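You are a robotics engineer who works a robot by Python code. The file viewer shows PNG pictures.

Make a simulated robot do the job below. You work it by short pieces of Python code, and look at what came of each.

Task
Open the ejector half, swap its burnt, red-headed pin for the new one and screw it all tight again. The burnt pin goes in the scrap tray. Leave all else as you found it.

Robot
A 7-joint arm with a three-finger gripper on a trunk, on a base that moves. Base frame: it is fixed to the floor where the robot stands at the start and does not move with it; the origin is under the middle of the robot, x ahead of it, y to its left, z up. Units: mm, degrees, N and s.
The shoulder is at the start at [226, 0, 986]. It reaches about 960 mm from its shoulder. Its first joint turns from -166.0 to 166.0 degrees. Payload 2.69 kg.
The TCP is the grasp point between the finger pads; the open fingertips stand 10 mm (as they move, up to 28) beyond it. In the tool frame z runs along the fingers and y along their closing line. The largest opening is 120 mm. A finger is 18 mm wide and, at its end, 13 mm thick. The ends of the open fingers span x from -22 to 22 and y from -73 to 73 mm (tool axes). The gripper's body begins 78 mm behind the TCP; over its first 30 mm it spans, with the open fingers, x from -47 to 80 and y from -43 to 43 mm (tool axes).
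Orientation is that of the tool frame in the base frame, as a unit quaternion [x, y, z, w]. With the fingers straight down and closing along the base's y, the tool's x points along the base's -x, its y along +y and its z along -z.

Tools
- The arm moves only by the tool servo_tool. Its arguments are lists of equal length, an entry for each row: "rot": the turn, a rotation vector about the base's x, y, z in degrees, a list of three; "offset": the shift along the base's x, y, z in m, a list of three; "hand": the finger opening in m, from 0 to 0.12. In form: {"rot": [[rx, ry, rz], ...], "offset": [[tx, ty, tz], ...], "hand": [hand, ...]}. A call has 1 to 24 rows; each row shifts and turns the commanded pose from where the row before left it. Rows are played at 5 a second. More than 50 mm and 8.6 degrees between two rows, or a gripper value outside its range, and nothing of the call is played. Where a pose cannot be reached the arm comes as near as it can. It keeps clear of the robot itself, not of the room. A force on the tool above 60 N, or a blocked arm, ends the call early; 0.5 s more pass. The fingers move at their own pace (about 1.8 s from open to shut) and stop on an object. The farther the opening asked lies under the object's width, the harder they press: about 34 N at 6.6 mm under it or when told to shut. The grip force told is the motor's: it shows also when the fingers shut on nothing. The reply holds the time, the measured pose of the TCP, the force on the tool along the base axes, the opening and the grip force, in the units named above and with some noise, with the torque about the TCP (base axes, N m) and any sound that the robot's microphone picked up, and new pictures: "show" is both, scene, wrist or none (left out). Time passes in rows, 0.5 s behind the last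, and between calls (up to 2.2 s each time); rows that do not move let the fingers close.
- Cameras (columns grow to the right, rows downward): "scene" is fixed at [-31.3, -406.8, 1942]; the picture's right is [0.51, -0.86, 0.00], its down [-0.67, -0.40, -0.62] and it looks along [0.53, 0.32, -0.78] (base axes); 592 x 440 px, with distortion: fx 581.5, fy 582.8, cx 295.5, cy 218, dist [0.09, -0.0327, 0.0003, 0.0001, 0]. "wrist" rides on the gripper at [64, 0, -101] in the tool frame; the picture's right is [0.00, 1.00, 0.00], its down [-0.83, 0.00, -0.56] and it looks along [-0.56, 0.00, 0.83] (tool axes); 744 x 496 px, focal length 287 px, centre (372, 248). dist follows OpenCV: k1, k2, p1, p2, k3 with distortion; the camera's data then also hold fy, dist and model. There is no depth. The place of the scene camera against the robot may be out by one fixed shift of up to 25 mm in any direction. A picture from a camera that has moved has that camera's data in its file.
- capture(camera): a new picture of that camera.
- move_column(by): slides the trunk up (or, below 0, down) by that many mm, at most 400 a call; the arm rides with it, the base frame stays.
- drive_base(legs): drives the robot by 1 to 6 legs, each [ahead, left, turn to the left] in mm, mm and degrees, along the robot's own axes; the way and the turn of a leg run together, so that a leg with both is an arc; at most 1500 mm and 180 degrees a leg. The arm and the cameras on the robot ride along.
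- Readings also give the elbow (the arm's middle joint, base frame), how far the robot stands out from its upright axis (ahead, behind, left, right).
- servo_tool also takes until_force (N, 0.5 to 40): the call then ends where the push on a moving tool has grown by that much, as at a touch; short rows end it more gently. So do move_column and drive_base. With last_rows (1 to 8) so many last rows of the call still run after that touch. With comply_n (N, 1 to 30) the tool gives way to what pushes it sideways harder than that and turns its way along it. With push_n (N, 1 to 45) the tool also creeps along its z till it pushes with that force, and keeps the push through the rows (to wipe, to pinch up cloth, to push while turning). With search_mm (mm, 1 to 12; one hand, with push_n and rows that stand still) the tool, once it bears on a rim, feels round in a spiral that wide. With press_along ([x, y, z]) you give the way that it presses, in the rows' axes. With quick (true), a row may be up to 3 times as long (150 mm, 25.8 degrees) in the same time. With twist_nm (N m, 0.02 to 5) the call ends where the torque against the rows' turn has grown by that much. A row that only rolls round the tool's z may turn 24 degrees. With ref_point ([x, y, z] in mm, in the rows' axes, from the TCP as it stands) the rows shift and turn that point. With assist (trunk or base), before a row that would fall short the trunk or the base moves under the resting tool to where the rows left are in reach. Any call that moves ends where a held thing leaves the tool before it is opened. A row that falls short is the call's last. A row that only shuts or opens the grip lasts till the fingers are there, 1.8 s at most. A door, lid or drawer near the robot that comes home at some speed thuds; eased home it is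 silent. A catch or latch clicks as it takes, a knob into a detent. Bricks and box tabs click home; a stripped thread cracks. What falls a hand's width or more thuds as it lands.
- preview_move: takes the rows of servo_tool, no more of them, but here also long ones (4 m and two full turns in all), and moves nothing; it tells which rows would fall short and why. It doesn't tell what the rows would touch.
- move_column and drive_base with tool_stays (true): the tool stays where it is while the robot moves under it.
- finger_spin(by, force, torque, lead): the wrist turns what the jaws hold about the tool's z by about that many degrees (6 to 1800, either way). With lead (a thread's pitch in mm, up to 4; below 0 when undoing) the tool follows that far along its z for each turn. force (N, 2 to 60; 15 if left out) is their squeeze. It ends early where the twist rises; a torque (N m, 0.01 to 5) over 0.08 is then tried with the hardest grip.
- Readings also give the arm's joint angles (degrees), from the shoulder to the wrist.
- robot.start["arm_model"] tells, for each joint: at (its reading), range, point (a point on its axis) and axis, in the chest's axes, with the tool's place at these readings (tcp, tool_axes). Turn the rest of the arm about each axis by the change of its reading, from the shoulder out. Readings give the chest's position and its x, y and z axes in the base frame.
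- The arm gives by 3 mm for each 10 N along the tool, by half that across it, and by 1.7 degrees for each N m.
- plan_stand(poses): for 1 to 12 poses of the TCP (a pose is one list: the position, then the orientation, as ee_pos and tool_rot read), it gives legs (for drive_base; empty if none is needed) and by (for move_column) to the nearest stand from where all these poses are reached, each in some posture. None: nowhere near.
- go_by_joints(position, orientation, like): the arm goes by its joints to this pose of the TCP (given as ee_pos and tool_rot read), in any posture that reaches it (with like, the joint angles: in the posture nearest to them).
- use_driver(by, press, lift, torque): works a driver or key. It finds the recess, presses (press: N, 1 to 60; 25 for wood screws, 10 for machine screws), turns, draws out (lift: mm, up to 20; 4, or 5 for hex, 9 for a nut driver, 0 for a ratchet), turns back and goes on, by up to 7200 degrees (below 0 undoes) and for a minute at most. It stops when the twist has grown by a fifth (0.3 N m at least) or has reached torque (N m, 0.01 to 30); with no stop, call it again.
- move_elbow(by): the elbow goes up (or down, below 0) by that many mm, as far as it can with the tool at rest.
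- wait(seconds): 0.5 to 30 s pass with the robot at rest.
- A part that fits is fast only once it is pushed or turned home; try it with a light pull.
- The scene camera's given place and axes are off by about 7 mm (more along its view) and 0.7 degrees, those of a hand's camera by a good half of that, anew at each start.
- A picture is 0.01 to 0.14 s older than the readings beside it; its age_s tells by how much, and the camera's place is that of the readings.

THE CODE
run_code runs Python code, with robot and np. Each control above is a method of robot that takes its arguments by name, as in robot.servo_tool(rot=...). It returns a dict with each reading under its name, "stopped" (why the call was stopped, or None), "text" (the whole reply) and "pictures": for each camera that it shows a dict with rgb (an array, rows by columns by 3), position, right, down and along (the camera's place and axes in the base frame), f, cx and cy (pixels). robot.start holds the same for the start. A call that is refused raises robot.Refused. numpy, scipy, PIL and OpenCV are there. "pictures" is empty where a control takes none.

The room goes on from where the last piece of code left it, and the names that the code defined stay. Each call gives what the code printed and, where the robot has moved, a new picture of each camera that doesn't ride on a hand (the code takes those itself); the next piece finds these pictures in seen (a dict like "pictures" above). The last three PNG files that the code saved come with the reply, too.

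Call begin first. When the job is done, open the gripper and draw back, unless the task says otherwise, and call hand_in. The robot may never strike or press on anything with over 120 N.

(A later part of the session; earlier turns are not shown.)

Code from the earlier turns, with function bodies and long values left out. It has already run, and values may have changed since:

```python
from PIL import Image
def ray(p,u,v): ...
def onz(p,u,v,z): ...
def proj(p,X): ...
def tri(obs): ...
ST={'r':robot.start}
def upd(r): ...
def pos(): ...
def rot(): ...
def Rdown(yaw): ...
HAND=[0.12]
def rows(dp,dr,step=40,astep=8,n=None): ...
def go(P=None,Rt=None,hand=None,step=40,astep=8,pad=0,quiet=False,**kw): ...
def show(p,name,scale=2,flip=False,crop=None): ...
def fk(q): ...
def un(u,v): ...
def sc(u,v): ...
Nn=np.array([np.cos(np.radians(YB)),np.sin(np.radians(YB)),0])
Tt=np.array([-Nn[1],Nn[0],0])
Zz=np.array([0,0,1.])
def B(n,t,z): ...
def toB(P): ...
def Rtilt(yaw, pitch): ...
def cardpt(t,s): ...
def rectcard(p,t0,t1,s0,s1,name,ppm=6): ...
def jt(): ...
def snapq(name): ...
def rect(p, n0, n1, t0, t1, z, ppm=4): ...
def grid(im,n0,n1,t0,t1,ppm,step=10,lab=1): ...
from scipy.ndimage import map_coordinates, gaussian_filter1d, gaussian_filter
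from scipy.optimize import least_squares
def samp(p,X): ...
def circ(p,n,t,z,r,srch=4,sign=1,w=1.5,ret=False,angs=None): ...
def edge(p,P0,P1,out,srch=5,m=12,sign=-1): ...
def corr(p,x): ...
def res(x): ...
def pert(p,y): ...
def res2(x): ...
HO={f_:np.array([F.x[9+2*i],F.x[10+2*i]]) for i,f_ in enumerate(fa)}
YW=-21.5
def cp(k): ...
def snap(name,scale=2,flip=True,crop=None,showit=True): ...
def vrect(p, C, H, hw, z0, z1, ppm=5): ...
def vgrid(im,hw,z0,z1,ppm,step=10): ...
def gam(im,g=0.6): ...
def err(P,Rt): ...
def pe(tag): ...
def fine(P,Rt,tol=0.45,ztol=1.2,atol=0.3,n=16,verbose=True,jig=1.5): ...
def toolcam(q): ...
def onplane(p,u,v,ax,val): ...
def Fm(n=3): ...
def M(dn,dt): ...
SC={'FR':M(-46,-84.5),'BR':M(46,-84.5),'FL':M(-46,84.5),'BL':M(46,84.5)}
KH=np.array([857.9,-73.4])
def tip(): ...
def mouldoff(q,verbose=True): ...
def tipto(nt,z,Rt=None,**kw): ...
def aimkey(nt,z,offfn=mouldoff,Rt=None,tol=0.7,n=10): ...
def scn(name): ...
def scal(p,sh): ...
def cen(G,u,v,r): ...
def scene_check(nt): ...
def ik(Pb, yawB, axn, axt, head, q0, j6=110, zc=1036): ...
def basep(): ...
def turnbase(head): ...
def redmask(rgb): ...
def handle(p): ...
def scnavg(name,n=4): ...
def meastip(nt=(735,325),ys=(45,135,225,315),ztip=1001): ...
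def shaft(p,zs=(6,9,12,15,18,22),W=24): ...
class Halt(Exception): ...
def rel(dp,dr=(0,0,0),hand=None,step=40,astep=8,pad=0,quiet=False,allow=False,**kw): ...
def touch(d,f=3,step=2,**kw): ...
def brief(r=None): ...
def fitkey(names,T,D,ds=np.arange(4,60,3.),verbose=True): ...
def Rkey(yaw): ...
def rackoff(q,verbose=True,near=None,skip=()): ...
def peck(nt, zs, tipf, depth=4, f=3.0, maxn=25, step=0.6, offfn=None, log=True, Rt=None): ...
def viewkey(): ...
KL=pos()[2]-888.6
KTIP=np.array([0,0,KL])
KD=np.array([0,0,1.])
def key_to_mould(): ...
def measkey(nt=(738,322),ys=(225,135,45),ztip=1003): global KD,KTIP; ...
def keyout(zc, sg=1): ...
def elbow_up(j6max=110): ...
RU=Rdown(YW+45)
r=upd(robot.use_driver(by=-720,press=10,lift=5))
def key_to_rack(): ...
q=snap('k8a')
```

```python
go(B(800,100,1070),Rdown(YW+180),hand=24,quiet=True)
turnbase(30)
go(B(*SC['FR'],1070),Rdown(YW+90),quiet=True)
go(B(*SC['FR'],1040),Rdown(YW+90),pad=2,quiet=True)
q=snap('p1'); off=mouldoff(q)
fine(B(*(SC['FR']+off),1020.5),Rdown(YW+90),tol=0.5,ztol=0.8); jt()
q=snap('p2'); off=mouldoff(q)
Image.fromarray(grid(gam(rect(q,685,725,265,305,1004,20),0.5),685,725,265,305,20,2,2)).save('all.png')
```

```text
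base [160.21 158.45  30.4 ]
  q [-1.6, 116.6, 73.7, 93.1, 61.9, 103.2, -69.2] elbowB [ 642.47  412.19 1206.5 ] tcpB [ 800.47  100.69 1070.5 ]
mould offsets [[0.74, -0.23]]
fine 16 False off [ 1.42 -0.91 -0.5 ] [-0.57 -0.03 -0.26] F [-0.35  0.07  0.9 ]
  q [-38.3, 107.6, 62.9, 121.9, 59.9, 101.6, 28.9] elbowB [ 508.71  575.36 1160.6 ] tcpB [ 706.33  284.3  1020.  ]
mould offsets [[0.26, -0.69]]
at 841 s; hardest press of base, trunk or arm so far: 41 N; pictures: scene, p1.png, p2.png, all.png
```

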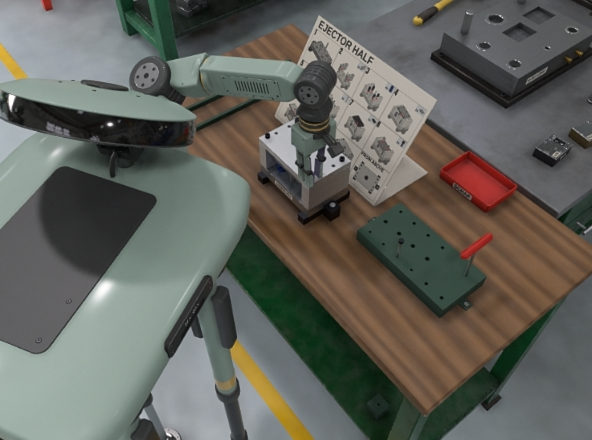

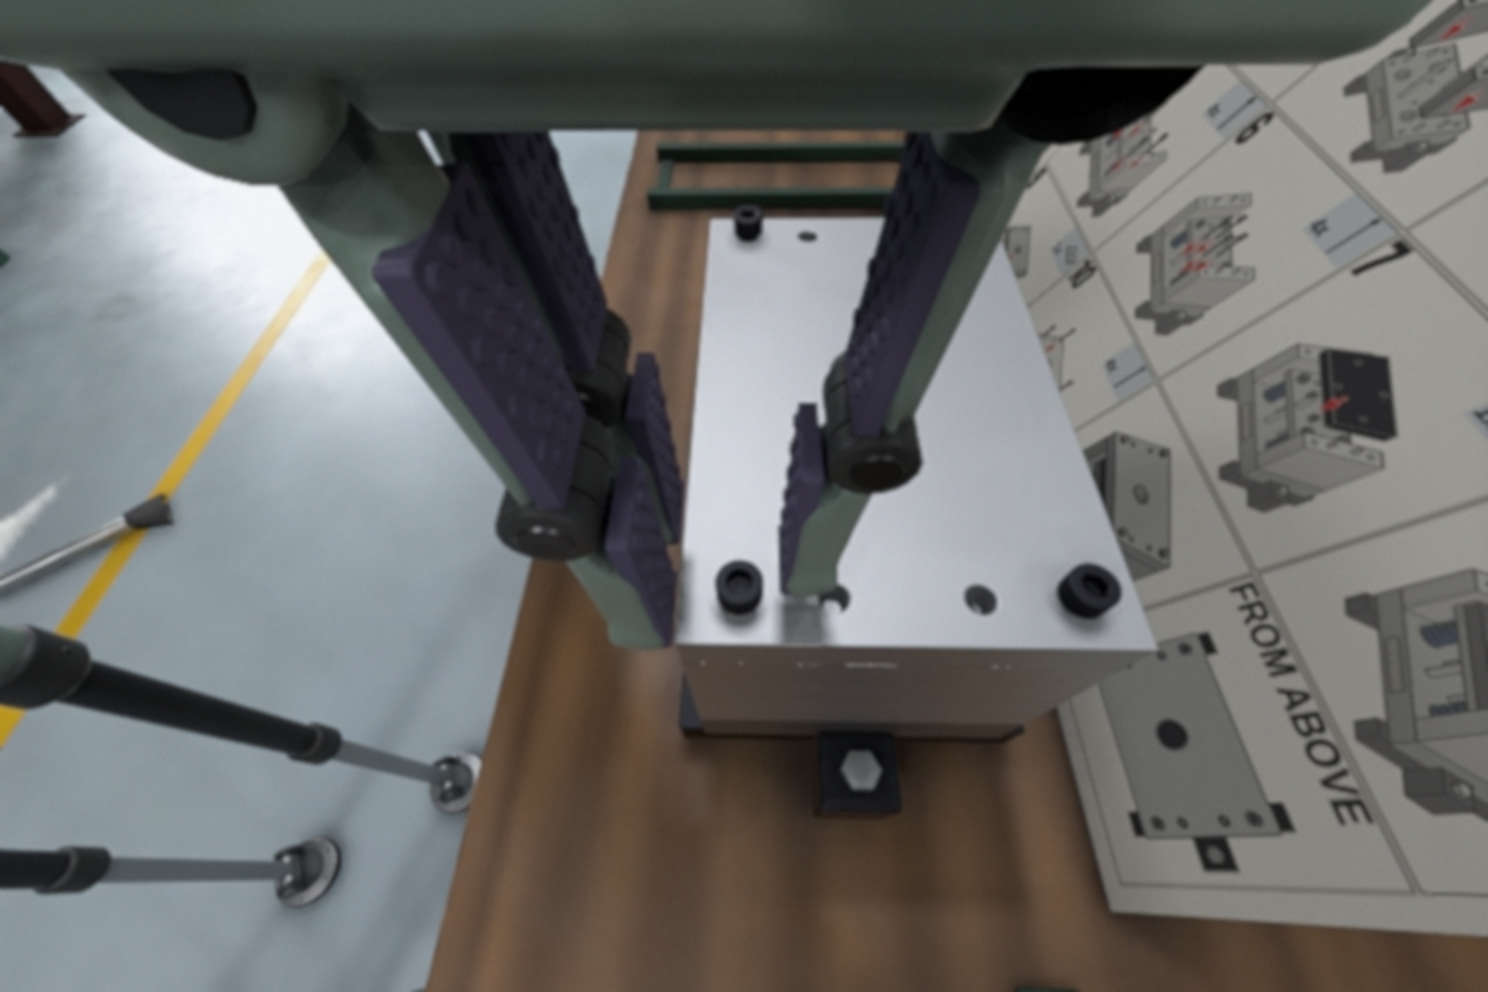

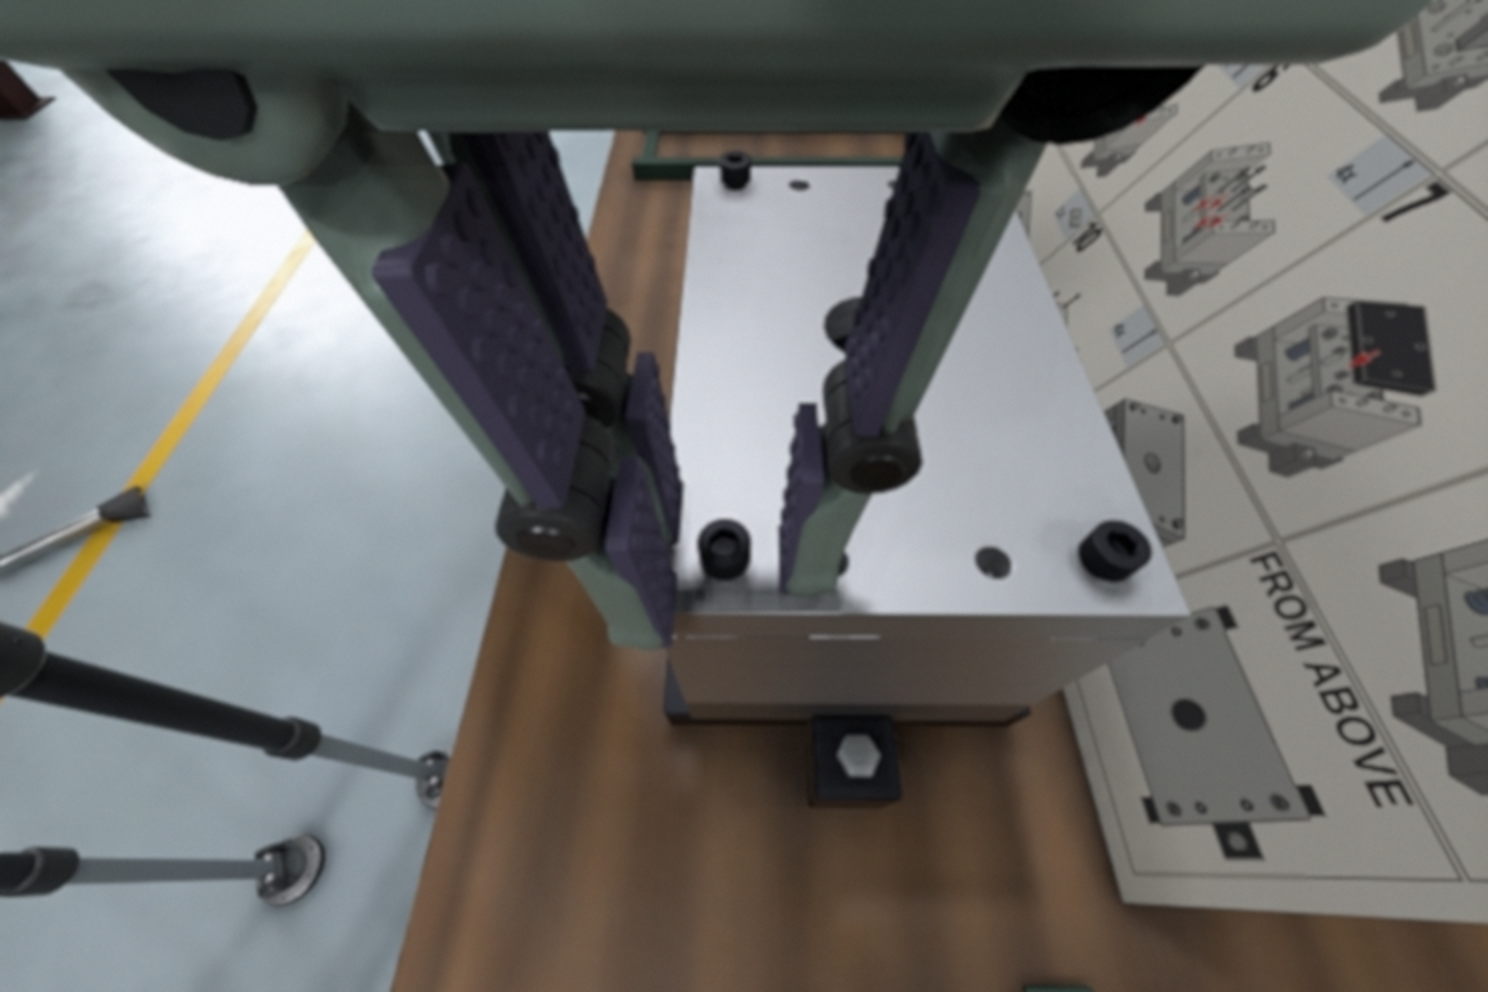

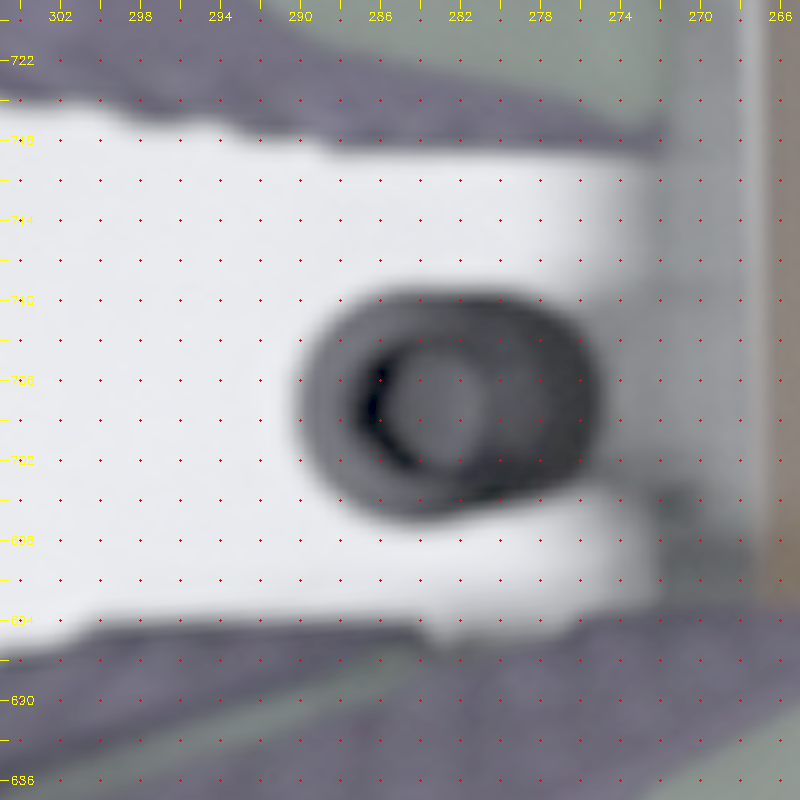

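```python
rel([0,0,15],pad=1,quiet=True); P0=pos().copy(); R0=rot()
def play(offs,rots=None,**kw):
    rots=rots or [[0,0,0]]*len(offs)
    return upd(robot.servo_tool(rot=[list(map(float,x)) for x in rots],offset=[list(map(float,np.array(o)/1000)) for o in offs],hand=[HAND[0]]*len(offs),**kw))
for name,offs,kw in [('z1.5',[[0,0,1.5],[0,0,-1.5],[0,0,0]],{}),('z5slow',[[0,0,5],[0,0,0],[0,0,-2],[0,0,-1.5],[0,0,-1.5],[0,0,0]],{}),('z3 uf',[[0,0,3],[0,0,-1.5],[0,0,-1.5],[0,0,0]],dict(until_force=20))]:
    print(name)
    for i in range(6):
        r=play(offs,**kw); print('  ',toB(pos()-P0),toB((rot()*R0.inv()).as_rotvec(degrees=True)),r['joint angles'])
```

```text
z1.5
   [-0.35 -1.54  1.1 ] [-0.06 -0.1   0.25] [-37.8, 109.1, 61.5, 120.3, 58.5, 103.0, 28.9]
   [-0.25 -1.51  1.  ] [-0.06 -0.1   0.25] [-37.8, 109.1, 61.5, 120.3, 58.5, 103.0, 28.9]
   [-0.65 -1.34  0.8 ] [-0.06 -0.1   0.25] [-37.8, 109.1, 61.6, 120.4, 58.5, 103.0, 28.9]
   [-0.68 -1.25  0.8 ] [-0.06 -0.1   0.25] [-37.8, 109.1, 61.6, 120.4, 58.5, 103.0, 28.9]
   [-0.56 -0.22  0.5 ] [-0.06 -0.1   0.25] [-37.8, 109.1, 61.5, 120.3, 58.5, 103.0, 28.9]
   [-0.59 -0.13  0.4 ] [-0.06 -0.1   0.25] [-37.8, 109.1, 61.5, 120.3, 58.5, 103.0, 28.9]
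z5slow
   [-0.5  -0.09  0.  ] [-0.06 -0.1   0.25] [-37.8, 109.1, 61.5, 120.3, 58.5, 103.0, 28.9]
   [-0.63 -0.04  0.9 ] [-0.06 -0.1   0.25] [-37.8, 109.1, 61.4, 120.3, 58.4, 103.1, 28.9]
   [-0.7  -0.93  0.8 ] [-0.06 -0.1   0.25] [-37.8, 109.1, 61.5, 120.4, 58.5, 103.0, 28.9]
   [-0.17 -0.39  0.5 ] [-0.06 -0.1   0.25] [-37.8, 109.1, 61.5, 120.3, 58.5, 103.1, 28.9]
   [ 0.35 -0.61  0.2 ] [-0.06 -0.1   0.25] [-37.7, 109.1, 61.6, 120.2, 58.5, 103.0, 28.9]
   [-1.59 -2.48  0.3 ] [-0.06 -0.1   0.25] [-37.7, 109.1, 61.6, 120.5, 58.5, 102.9, 28.7]
z3 uf
   [ 0.28 -0.43  0.2 ] [-0.06 -0.1   0.25] [-37.9, 109.0, 61.4, 120.4, 58.5, 103.0, 28.9]
   [ 0.19 -0.46  0.2 ] [-0.06 -0.1   0.25] [-37.9, 109.1, 61.4, 120.4, 58.5, 103.1, 28.8]
   [-0.18 -1.15  0.3 ] [-0.06 -0.1   0.25] [-37.8, 109.0, 61.6, 120.4, 58.6, 103.0, 28.9]
   [-0.31 -1.1   0.3 ] [-0.06 -0.1   0.25] [-37.8, 109.0, 61.5, 120.4, 58.6, 103.0, 28.9]
   [-0.67 -0.49  0.9 ] [-0.06 -0.1   0.25] [-37.8, 109.0, 61.5, 120.3, 58.6, 103.1, 29.0]
   [-1.82  0.24 -1.4 ] [-0.06 -0.1   0.25] [-37.8, 109.0, 61.5, 120.5, 58.5, 103.0, 28.8]
at 861 s; hardest press of base, trunk or arm so far: 41 N; pictures: scene
```

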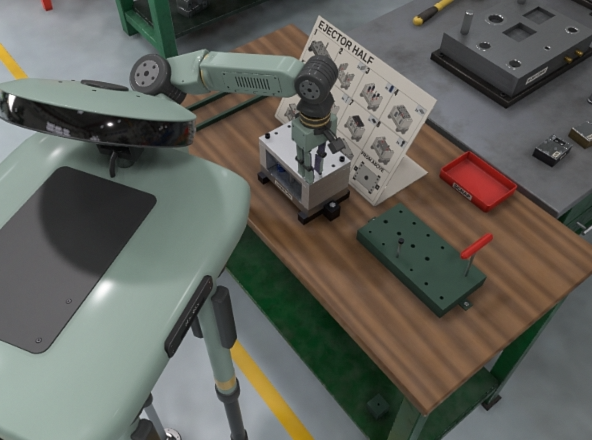

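```python
def setrot(Rt,atol=0.25,n=10):
    cr=np.zeros(3);L=[]
    for i in range(n):
        dr=(Rt*rot().inv()).as_rotvec(degrees=True)
        if np.linalg.norm(dr[:2])<atol and abs(dr[2])<max(atol,0.4): return True
        L.append(cr+dr); m=np.mean(L[-3:],0)-cr; cr+=m
        j=np.array([0,0,1.0]) if np.linalg.norm(m)<0.6 else np.zeros(3)
        r=play([[0,0,0]]*3,[m+j,-j,[0,0,0]])
        if r['stopped']: brief(r); raise Halt('setrot')
    return False
def setpos(errf,tol=0.4,ztol=1.0,n=25,jig=1.5):
    c=np.zeros(3);L=[]
    for i in range(n+1):
        e=errf()
        if np.linalg.norm(e[:2])<tol*(1+i/n*0.7) and abs(e[2])<ztol: return True,i,e
        if i==n: break
        L.append(c+e); m=np.mean(L[-4:],0)-c; c+=m
        j=np.array([0,0,jig]) if np.linalg.norm(m)<1.2 else np.zeros(3)
        r=play([m+j,-j,[0,0,0]])
        if r['stopped']: brief(r); raise Halt('setpos')
    return False,i,e
def fine(P,Rt,tol=0.45,ztol=1.2,atol=0.25,n=20,verbose=True,jig=1.5):
    dp,dr=err(P,Rt)
    if np.linalg.norm(dp)>4 or np.linalg.norm(dr)>1.5: go(P,Rt,pad=1,quiet=True)
    setrot(Rt,atol)
    ok,i,e=setpos(lambda:np.array(P)-pos(),tol,ztol,n,jig)
    dp,dr=err(P,Rt)
    if verbose: print('fine',i,ok,'off',-toB(dp),-toB(dr),'F',toB(ST['r']['force']))
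    return ok
def gos(P,**kw): return go(P,None,quiet=True,**kw)
R90=Rdown(YW+90)
setrot(R90)
gos(B(704.5,285.0,1021),step=8,pad=1)
fine(B(704.5,285.0,1020.3),R90,tol=0.4,ztol=0.7,atol=0.4)
rel([0,0,0],hand=15,pad=1,quiet=True)
r=rel([0,0,0],hand=8,pad=4)
q=snap('p3',scale=5,crop=(310,140,450,340))
```

```text
fine 8 True off [ 0.18 -0.08 -0.4 ] [ 0.1  -0.06 -0.1 ] F [ 0.76 -0.02 -0.2 ]
t 869.4 B [ 704.68  284.92 1019.8 ] yawW 89.9 z [0.1 0.1] F [ 0.02 -0.32  0.6 ] T [-0.01 -0.02 -0.01] gap 11.8 gf 15.6 | stop: 
   | mean force: [0.22, -0.04, 0.07]
at 869 s; hardest press of base, trunk or arm so far: 41 N; pictures: scene, p3.png
```

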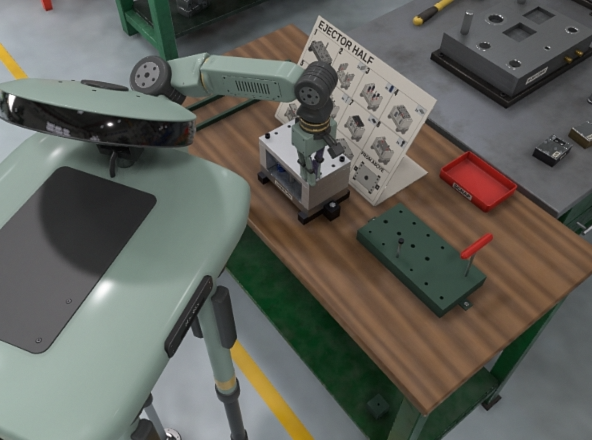

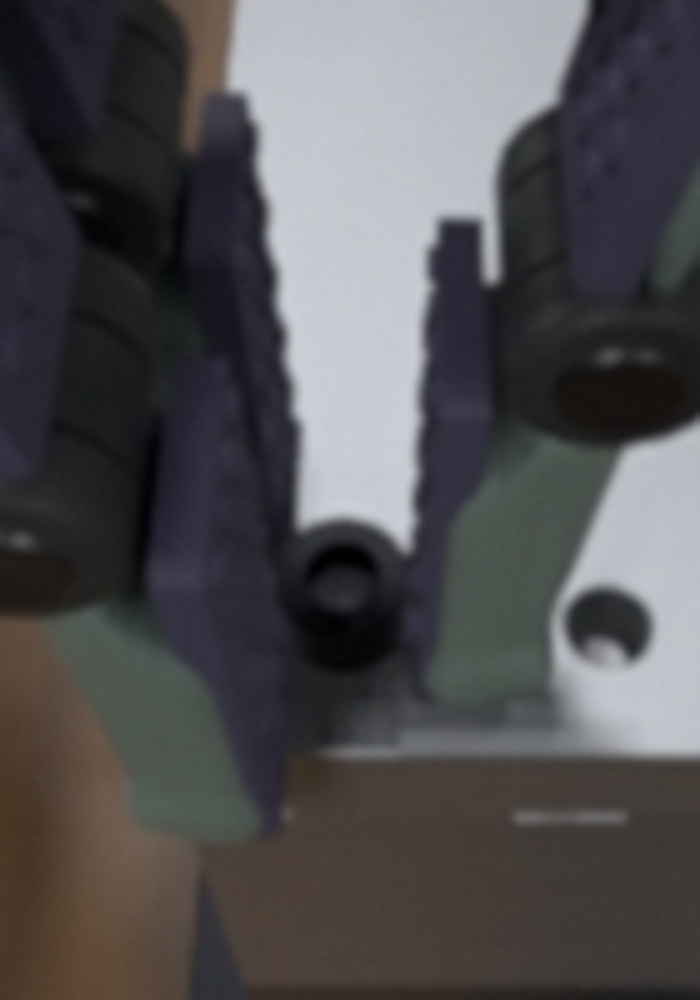

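```python
r=upd(robot.finger_spin(by=-1800,force=15,lead=-1)); brief(r); jt()
q=snap('p4',scale=5,crop=(310,140,450,340))
```

```text
t 935.9 B [ 704.77  284.96 1029.8 ] yawW 100.1 z [-0.1 -0.1] F [ 0.52 -0.22  0.7 ] T [-0.01 -0.03 -0.03] gap 0.0 gf 27.9 | stop: the grip shut on nothing
   | fingers rolled: -730.0
   | strokes: 5
   | stopped: the grip shut on nothing
  q [-31.7, 97.9, 56.5, 120.9, 64.1, 113.4, 12.8] elbowB [ 547.03  570.46 1107.8 ] tcpB [ 704.77  284.96 1029.8 ]
at 936 s; hardest press of base, trunk or arm so far: 41 N; pictures: scene, p4.png
```

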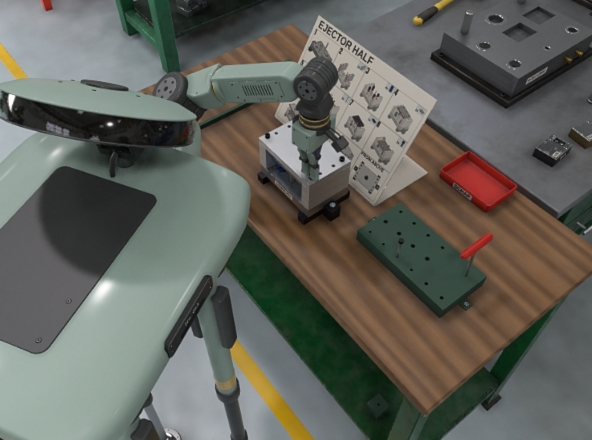

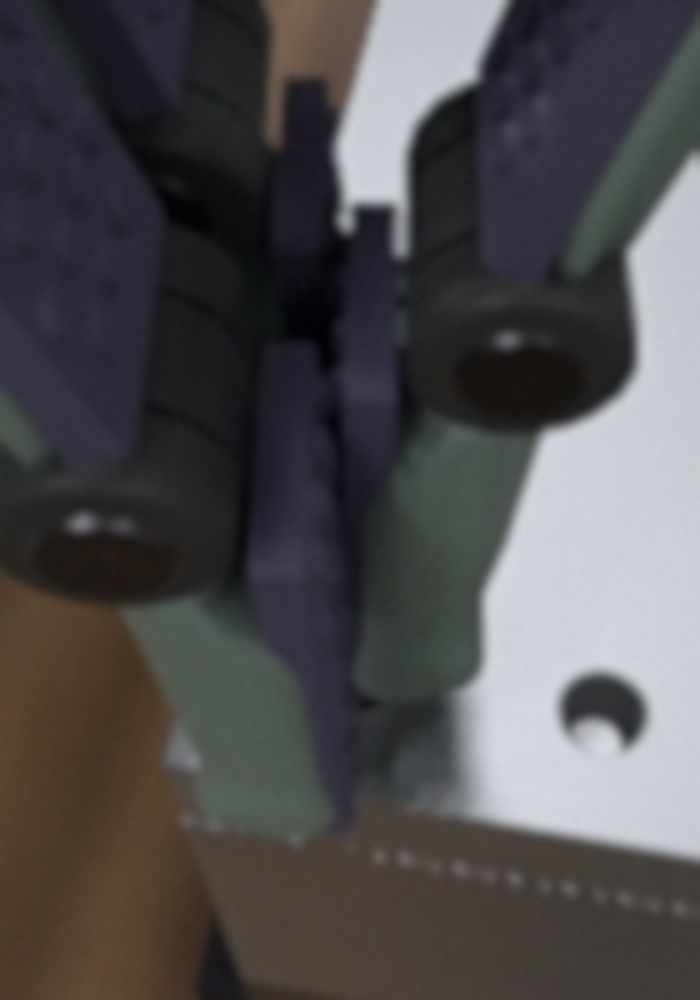

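```python
rel([0,0,8],hand=30,pad=1,quiet=True)
def headz(nt,names,r=6.0,zs=np.arange(999,1016,0.25),offs=None):
    # height of a head's top from the far rim of its outline, seen obliquely
    out=[]
    for k in names:
        q=cp(k); off=mouldoff(q,False) if offs is None else offs; C=B(*(np.array(nt)+off),0); d=(C-q['position'])*[1,1,0]; d/=np.linalg.norm(d)
        v=samp(q,C+d*r+zs[:,None]*Zz); g=gaussian_filter1d(v,2,order=1,mode='nearest'); out.append(zs[g.argmax()])
    return out
go(B(750,285,1050),Rdown(YW+180),pad=3,quiet=True); jt()
q=snap('p5')
ims=[vgrid(gam(vrect(q,B(*SC['FR'],0),Tt,15,985,1020,14)),15,985,1020,14,5)]
Image.fromarray(np.hstack(ims)).save('all.png')
print({k:headz(SC[k],['m2','k3','p5']) for k in ('FR','FL')})
```

```text
q [-34.9, 115.1, 67.3, 111.1, 57.8, 100.1, -54.0] elbowB [ 518.54  551.29 1202.  ] tcpB [ 749.01  283.31 1048.8 ]
{'FR': [np.float64(1000.5), np.float64(1014.5), np.float64(1005.75)], 'FL': [np.float64(1000.5), np.float64(999.75), np.float64(1003.0)]}
at 939 s; hardest press of base, trunk or arm so far: 41 N; pictures: scene, p5.png, all.png
```

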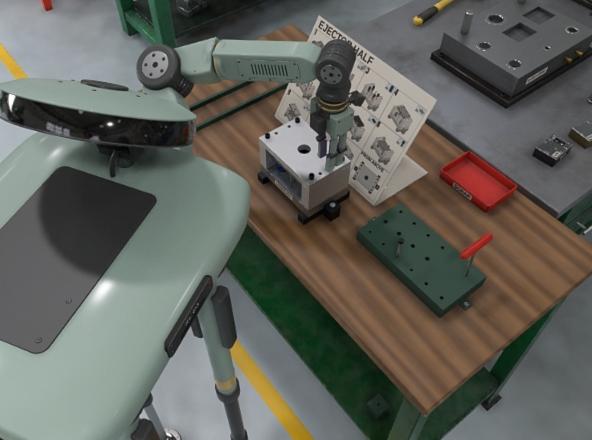

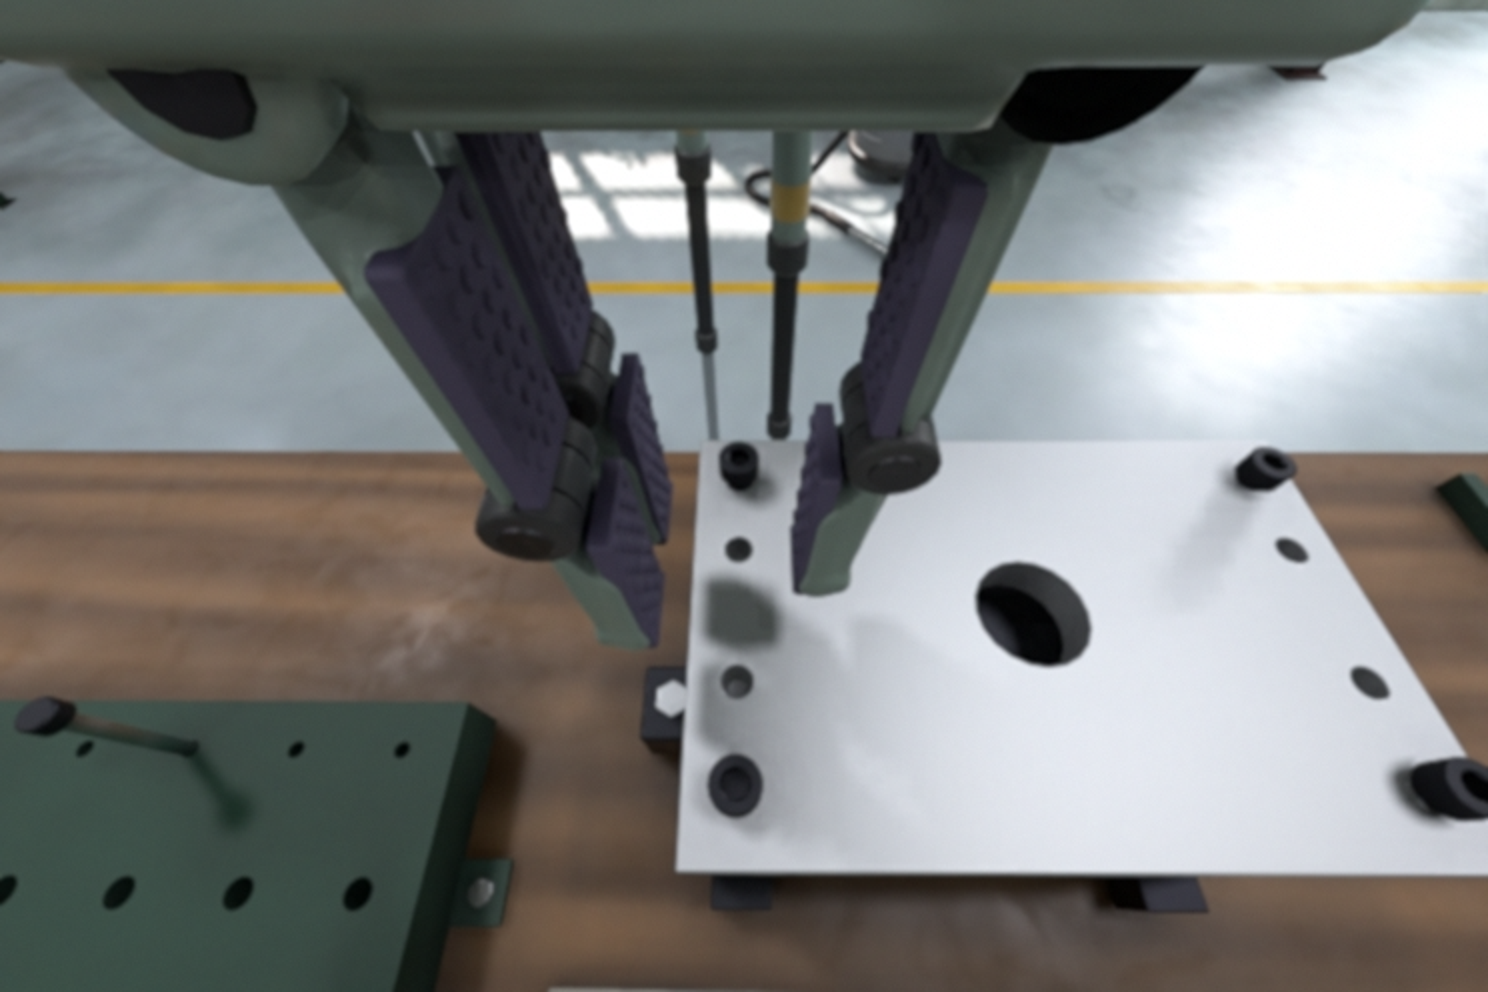

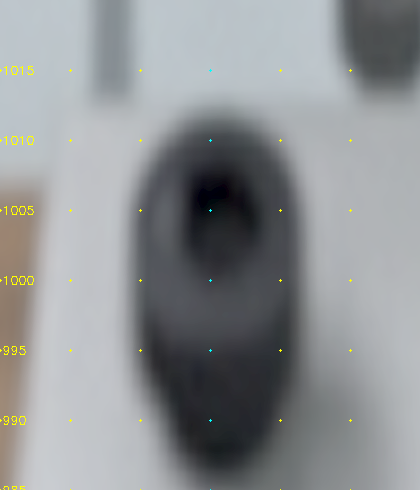

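```python
def roll(deg,dz=0,per=20,pad=1,**kw):
    n=int(np.ceil(abs(deg)/per)); 
    r=play([[0,0,dz/n]]*n+[[0,0,0]]*pad,[[0,0,deg/n]]*n+[[0,0,0]]*pad,**kw)
    if 'leant' in r['text'] or 'out of reach' in r['text']: brief(r); raise Halt('roll')
    return r
def j7(): return ST['r']['joint angles'][6]
def yawW():
    x=rot().apply([-1,0,0]); return (np.degrees(np.arctan2(x[1],x[0]))-YW)
def grip(g,pad=1): return rel([0,0,0],hand=g,pad=pad,quiet=True)
def unscrew(nt,ztop,maxs=14,sq=7,grab=7.0,sw=145):
    # ztop: present height of the head's top
    nt=np.array(nt,float); tot=0
    for s in range(maxs):
        grip(20); roll(j7()-sw)
        setrot(Rdown(YW+yawW()),0.35,4)
        setpos(lambda:B(*nt,ztop-grab+25.3)-pos(),tol=0.55,ztol=0.8,n=12)
        grip(sq,2); F0=toB(Fm()); g0=ST['r']['finger_gap']
        if g0<10.5: raise Halt('no head')
        r=roll(2*sw,dz=2*sw/360); tot+=2*sw; ztop+=2*sw/360; F1=toB(r['force']); Tq=r['ft_torque'][2]
        if r['stopped']: brief(r); raise Halt('stop')
        z0=pos()[2]; r=play([[0,0,1.5]]*3,until_force=3.5); dz=pos()[2]-z0
        print('stroke',s,'tot',tot,'F0',F0,'F1',F1,'Tz',Tq,'pull dz %.1f'%dz,'Fz',r['force'][2],'gap',r['finger_gap'],'held' if r['stopped'] else 'FREE?')
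        if not r['stopped'] and r['finger_gap']>10.5 and r['force'][2]>-3: return True,ztop
    return False,ztop
go(B(704.5,285,1045),Rdown(YW+90),hand=20,quiet=True)
gos(B(704.5,285,1023),step=8,pad=1)
print(unscrew((704.5,285.0),1004.7,maxs=4))
q=snap('p6',scale=5,crop=(310,140,450,340))
```

```text
stroke 0 tot 290 F0 [-0.01 -0.2   0.07] F1 [-2.37  2.39 -0.9 ] Tz 0.01 pull dz 3.3 Fz -0.5 gap 11.4 FREE?
(True, 1005.5055555555556)
at 961 s; hardest press of base, trunk or arm so far: 41 N; pictures: scene, p6.png
```

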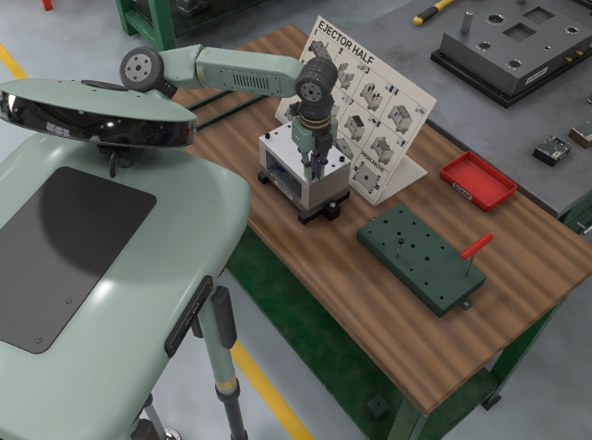

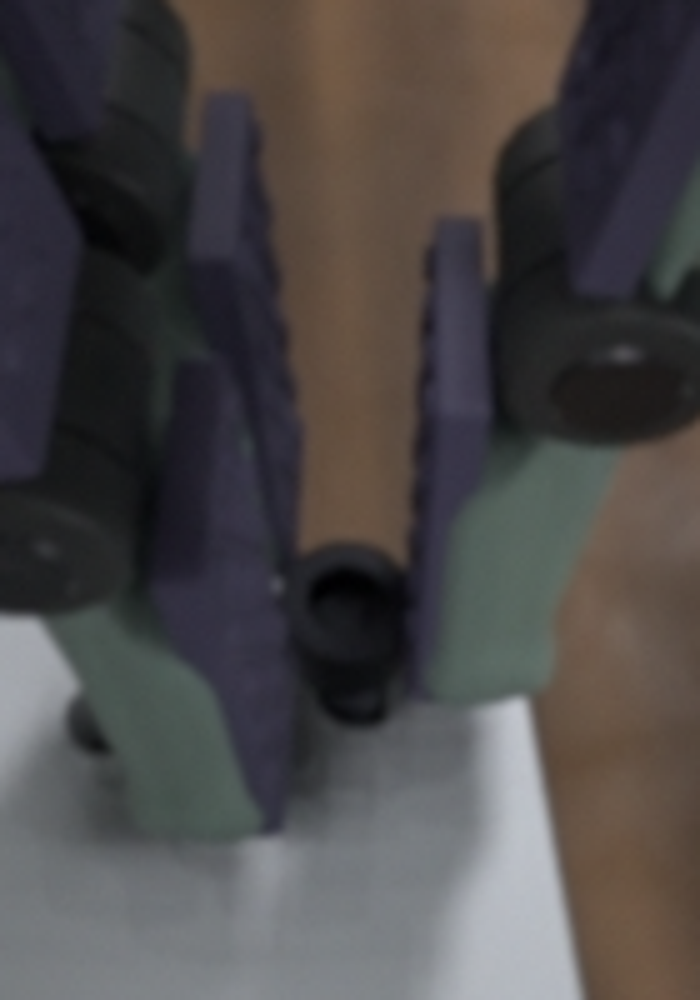

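```python
r=touch([0,0,-6],2.5,step=1.5); print(toB(pos()))
grip(20); roll(180-yawW()%360)
setrot(Rdown(YW+180),0.2)
q=snap('tmp',showit=False); off=mouldoff(q)
fine(B(*(SC['FR']+off),1020.3),Rdown(YW+180),tol=0.35,ztol=0.7)
q=snap('p7',scale=5,crop=(310,140,450,340)); off=mouldoff(q)
grip(15); grip(0,3); print(toB(Fm())); brief()
r=rel([0,0,25],step=3,until_force=6,pad=1)
q=snap('p8',scale=5,crop=(310,140,450,340))
```

```text
t 962.0 B [ 704.83  282.94 1026.5 ] yawW 262.6 z [-0.2 -0. ] F [-0.41  0.48  0.  ] T [0.01 0.   0.  ] gap 11.4 gf 18.0 | stop: stopped in row 4: the force on the tool changed by as much as was aske
[ 704.83  282.94 1026.5 ]
mould offsets [[-0.57, 1.09], [-0.72, 1.11], [-0.53, 0.93], [-0.57, 0.99]]
fine 10 True off [0.23 0.26 0.4 ] [ 0.02 -0.11 -0.06] F [0.55 0.76 0.  ]
mould offsets [[0.82, -0.58], [0.96, -0.83], [0.86, -0.83]]
[ 2.38 -1.81 -0.21]
t 975.5 B [ 704.64  286.09 1020.4 ] yawW 179.9 z [ 0.2 -0.1] F [ 1.77 -0.9   0.3 ] T [-0.04 -0.05  0.03] gap 11.5 gf 34.0 | stop: 
   | mean force: [1.53, -2.57, -0.21]
t 977.7 B [ 704.5   287.76 1044.5 ] yawW 179.9 z [0. 0.] F [-0.45  0.57 -0.4 ] T [-0.02  0.02  0.  ] gap 11.5 gf 33.7 | stop:
at 978 s; hardest press of base, trunk or arm so far: 41 N; pictures: scene, p7.png, p8.png
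```

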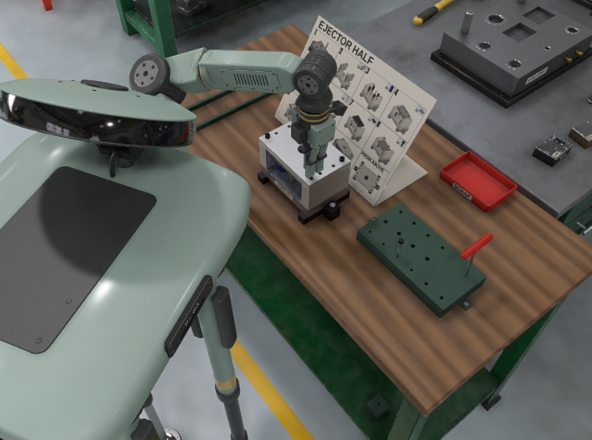

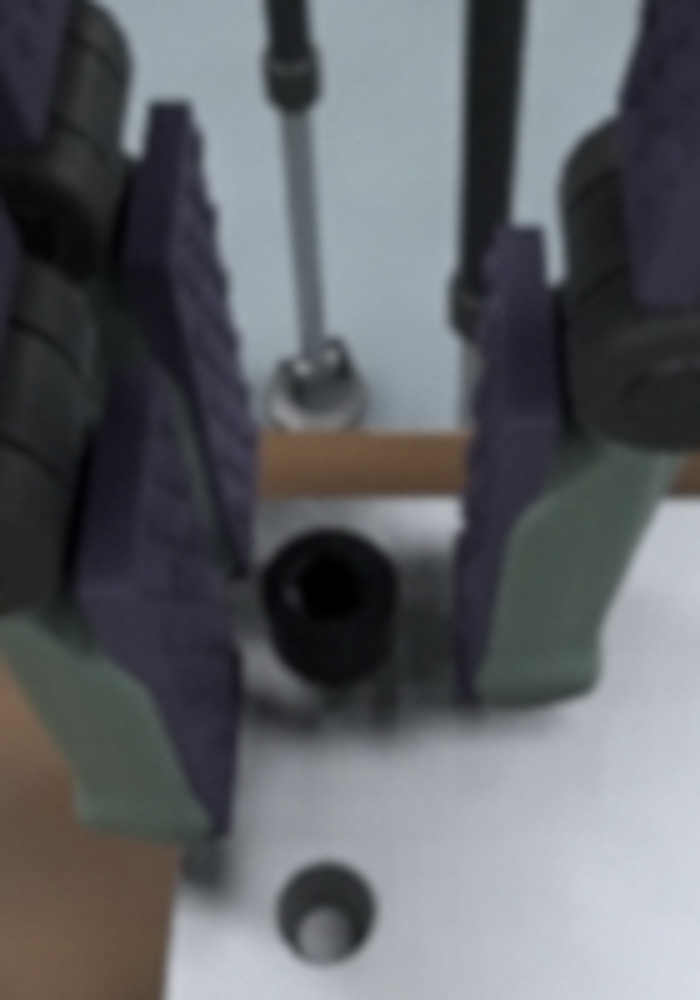

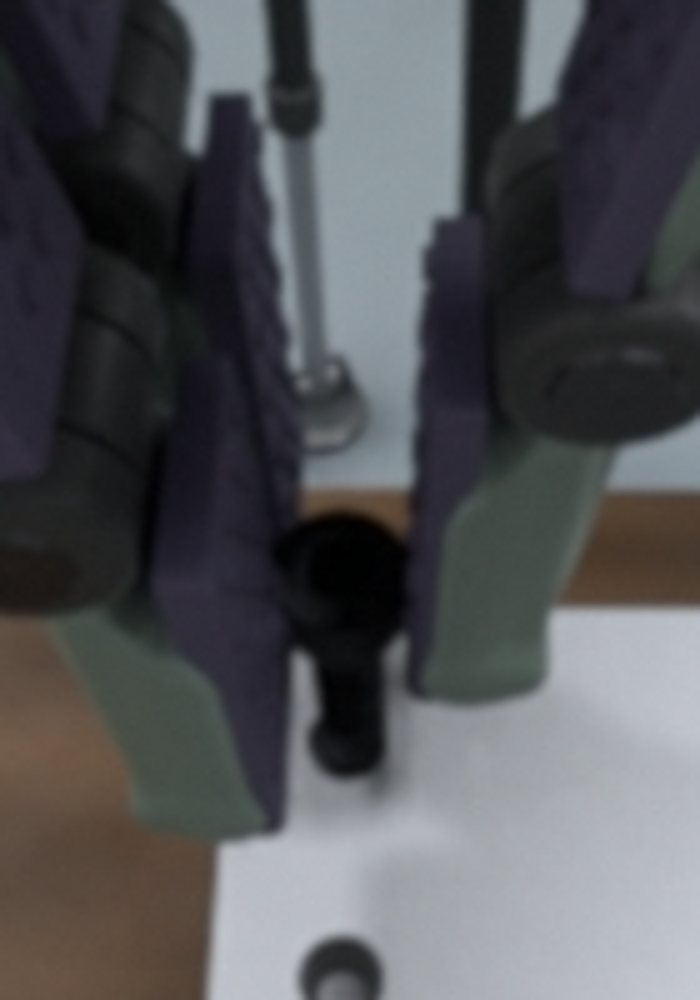

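```python
r=rel([0,0,75],step=4,until_force=6,pad=1)
q=snap('p9',scale=5,crop=(310,100,450,300)); scene_check(SC['FR'])
```

```text
t 982.0 B [ 703.58  286.31 1119.4 ] yawW 179.9 z [0. 0.] F [-0.19 -0.07 -0.6 ] T [ 0.02  0.03 -0.04] gap 11.1 gf 33.6 | stop:
at 982 s; hardest press of base, trunk or arm so far: 41 N; pictures: scene, p9.png, sc.png
```

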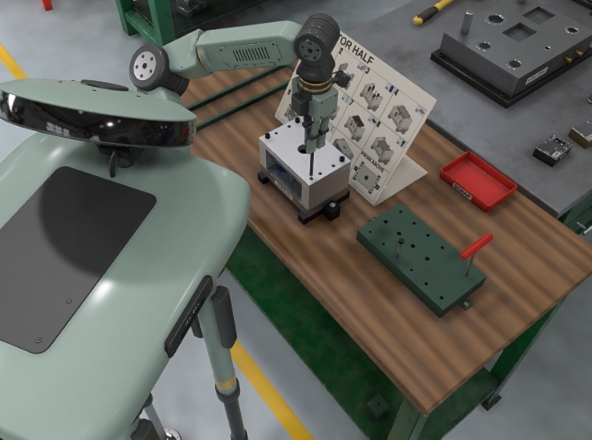

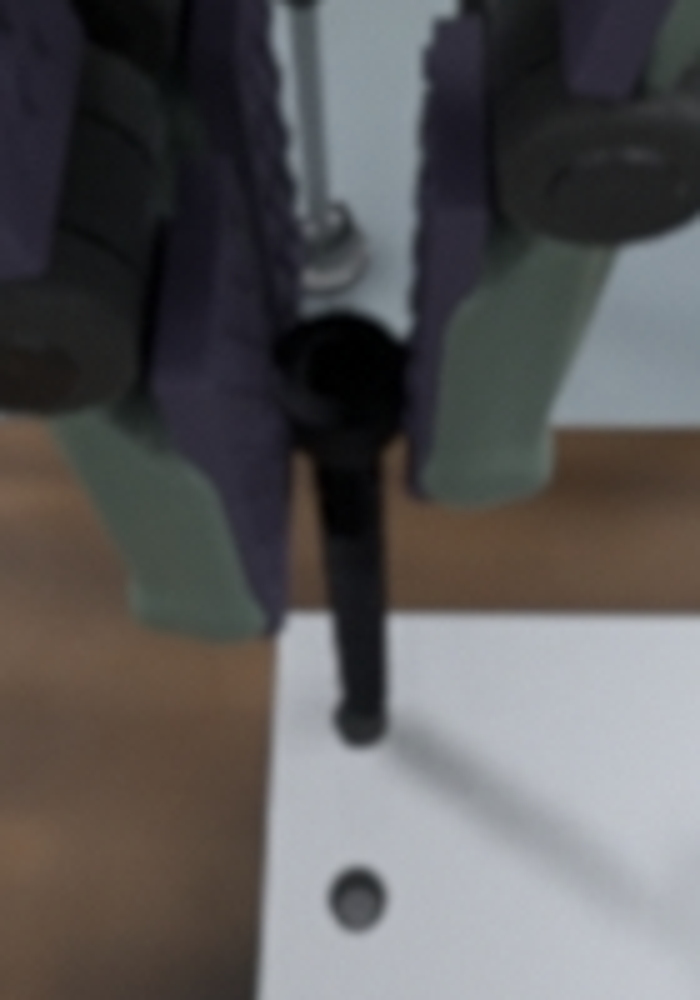

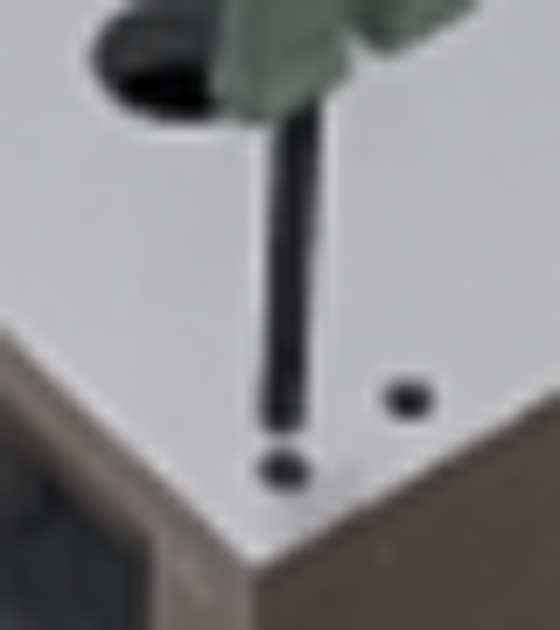

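```python
gos(B(725,310,1120),pad=1)
r=touch([0,0,-20],2.5,step=2); L=pos()[2]-992.9; print('L',L)
rel([0,0,12],pad=2,quiet=True)
def tipfit(q,L,r=3.0,guess=(0,0),srch=3,sign=1):
    # outline of the lower end of a held shank, fitted in the plane of its end face; result in tool axes
    P=q['tcp']+q['trot'].apply([guess[0],guess[1],L]); b=toB(P)
    d=toB(q['position']-P); a0=np.degrees(np.arctan2(d[1],d[0]))
    angs=a0+np.arange(-88,89,5.5); a=np.radians(angs); D=np.cos(a)[:,None]*Nn+np.sin(a)[:,None]*Tt
    n,t,z=b
    g=np.arange(-srch,srch+.01,0.25); C=(n+g[:,None,None])*Nn+(t+g[None,:,None])*Tt+z*Zz
    s=sign*(samp(q,C[:,:,None,:]+D*(r+0.8))-samp(q,C[:,:,None,:]+D*(r-0.8))).mean(2); i,j=np.unravel_index(s.argmax(),s.shape); n+=g[i];t+=g[j]
    rr=np.arange(r-1.5,r+1.5,0.05)
    v=samp(q,B(n,t,z)+D[:,None,:]*rr[None,:,None]); gr=sign*gaussian_filter1d(v,3,axis=1,order=1,mode='nearest'); k=gr.argmax(1)
    x=n+np.cos(a)*rr[k];y=t+np.sin(a)*rr[k]
    f=least_squares(lambda c:np.hypot(x-c[0],y-c[1])-c[2],[n,t,r],loss='soft_l1',f_scale=0.1)
    f2=least_squares(lambda c:np.hypot(x-c[0],y-c[1])-r,[n,t],loss='soft_l1',f_scale=0.1)
    T=q['trot'].inv().apply(B(f2.x[0],f2.x[1],z)-q['tcp']); T1=q['trot'].inv().apply(B(f.x[0],f.x[1],z)-q['tcp'])
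    return T,T1,f.x[2],np.std(f.fun),s.max()
q=snap('p10',scale=5,crop=(310,100,450,300)); print(tipfit(q,L))
```

```text
t 984.7 B [ 724.55  311.29 1111.4 ] yawW 179.9 z [0. 0.] F [-0.43  0.26 -0.1 ] T [ 0.02 -0.    0.  ] gap 11.1 gf 34.2 | stop: stopped in row 7: the force on the tool changed by as much as was aske
L 118.50000000000011
(array([  0.64,   0.09, 118.5 ]), array([  0.32,   0.13, 118.5 ]), np.float64(3.2693827597729106), np.float64(0.05303500671692892), np.float64(110.08193670867297))
at 985 s; hardest press of base, trunk or arm so far: 41 N; pictures: scene, p10.png
```

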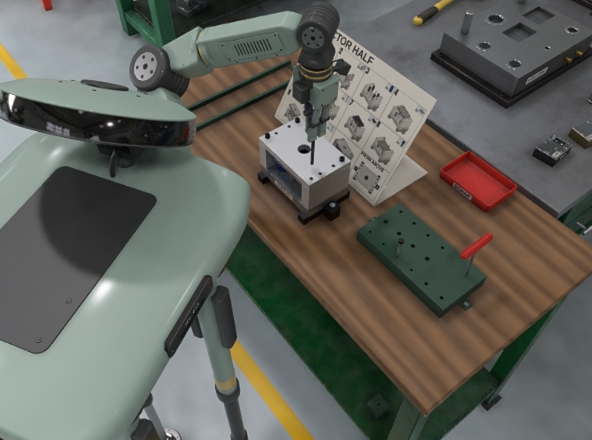

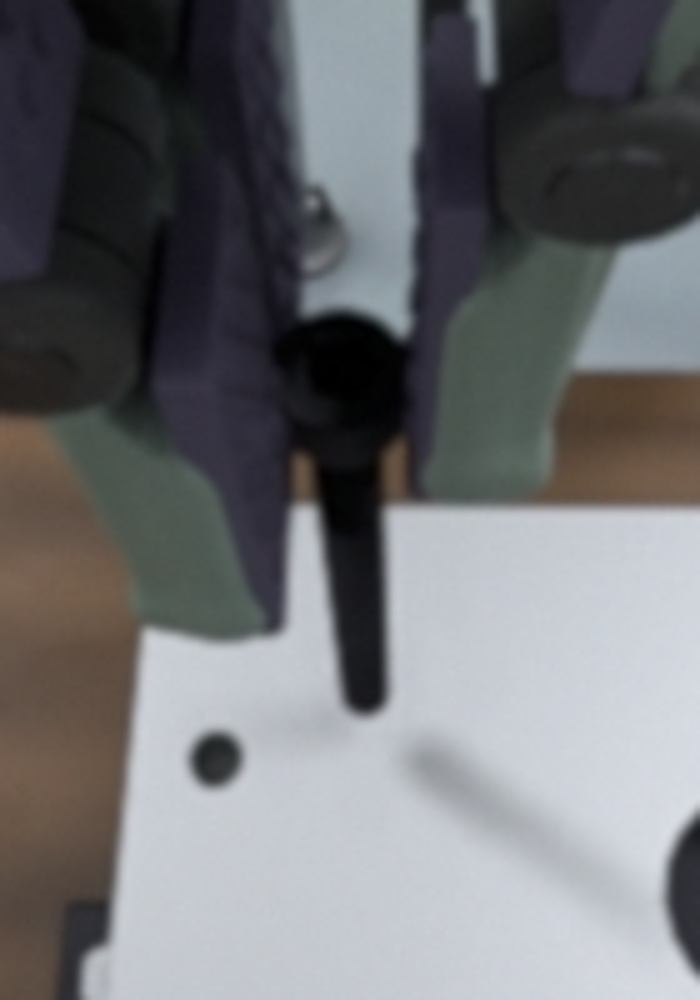

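```python
HT=np.array([0.45,0.1,118.5])
def htip(): return pos()+rot().apply(HT)
def vaim(nt,z,offfn,tipf=None,tol=0.4,ztol=1.0,n=16,verbose=True):
    tipf=tipf or htip; st={}
    def ef():
        q=snap('tmp',showit=False); st['off']=offfn(q)
        return B(*(np.array(nt)+st['off']),z)-tipf()
    ok,i,e=setpos(ef,tol,ztol,n)
    if verbose: print('vaim',ok,i,'err',toB(e),'off',st['off'])
    return st['off']
def vpeck(nt,zs,offfn,depth=5,f=2.5,maxn=14,tipf=None,step=0.6):
    tipf=tipf or htip
    cand=[(0,0)]*4+[(step*np.cos(a),step*np.sin(a)) for a in np.radians([0,180,90,270,45,225,135,315])]+[(2*step,0),(-2*step,0)]
    for i in range(maxn):
        if tipf()[2]<zs+1.5: rel([0,0,zs+2.5-tipf()[2]],quiet=True)
        off=vaim(np.array(nt)+cand[i%len(cand)],zs+2.2,offfn,tipf,tol=0.4,ztol=0.9,n=8,verbose=False)
        z0=tipf()[2]; r=play([[0,0,-(z0-zs+depth)/4]]*4,until_force=f)
        P=toB(tipf()); print('peck',i,np.round(P[:2]-nt-off,2),'dz %.1f'%(P[2]-zs),'F',toB(r['force']),'stop' if r['stopped'] else '')
        if P[2]<zs-depth*0.6: return True
    return False
R180=Rdown(YW+180)
def to_rack(h,rr=None):
    L=HT[2]
    gos(B(740,200,max(pos()[2],1012+L)))
    go(B(*HO[h],max(pos()[2],975+L)),R180,quiet=True)
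    gos(B(*HO[h],888.6+L+12),step=25); setrot(R180,0.25)
    of=lambda q: rackoff(q,False,near=HO[h],skip=OCC+[h])
    if not vpeck(HO[h],888.6,of): raise Halt('no hole')
OCC=[]
to_rack('b3'); jt()
q=snap('p11',scale=5,crop=(310,100,450,300))
r=touch([0,0,-30],4,step=3); print(toB(htip()),toB(Fm()))
```

```text
peck 0 [ 1.13 -0.51] dz -3.6 F [ 0.32  0.02 -0.6 ] 
  q [17.3, 112.4, 87.6, 75.2, 68.7, 97.8, -64.4] elbowB [ 686.23  314.03 1177.1 ] tcpB [ 872.62    8.08 1003.5 ]
t 1000.3 B [872.23   7.7  975.1 ] yawW 180.0 z [-0.1 -0. ] F [-0.17  0.15  0.2 ] T [ 0.01 -0.04  0.01] gap 11.1 gf 33.6 | stop: stopped in row 10: the force on the tool changed by as much as was ask
[872.45   7.56 856.6 ] [-0.15 -0.38 -0.26]
at 1001 s; hardest press of base, trunk or arm so far: 41 N; pictures: scene, p11.png
```

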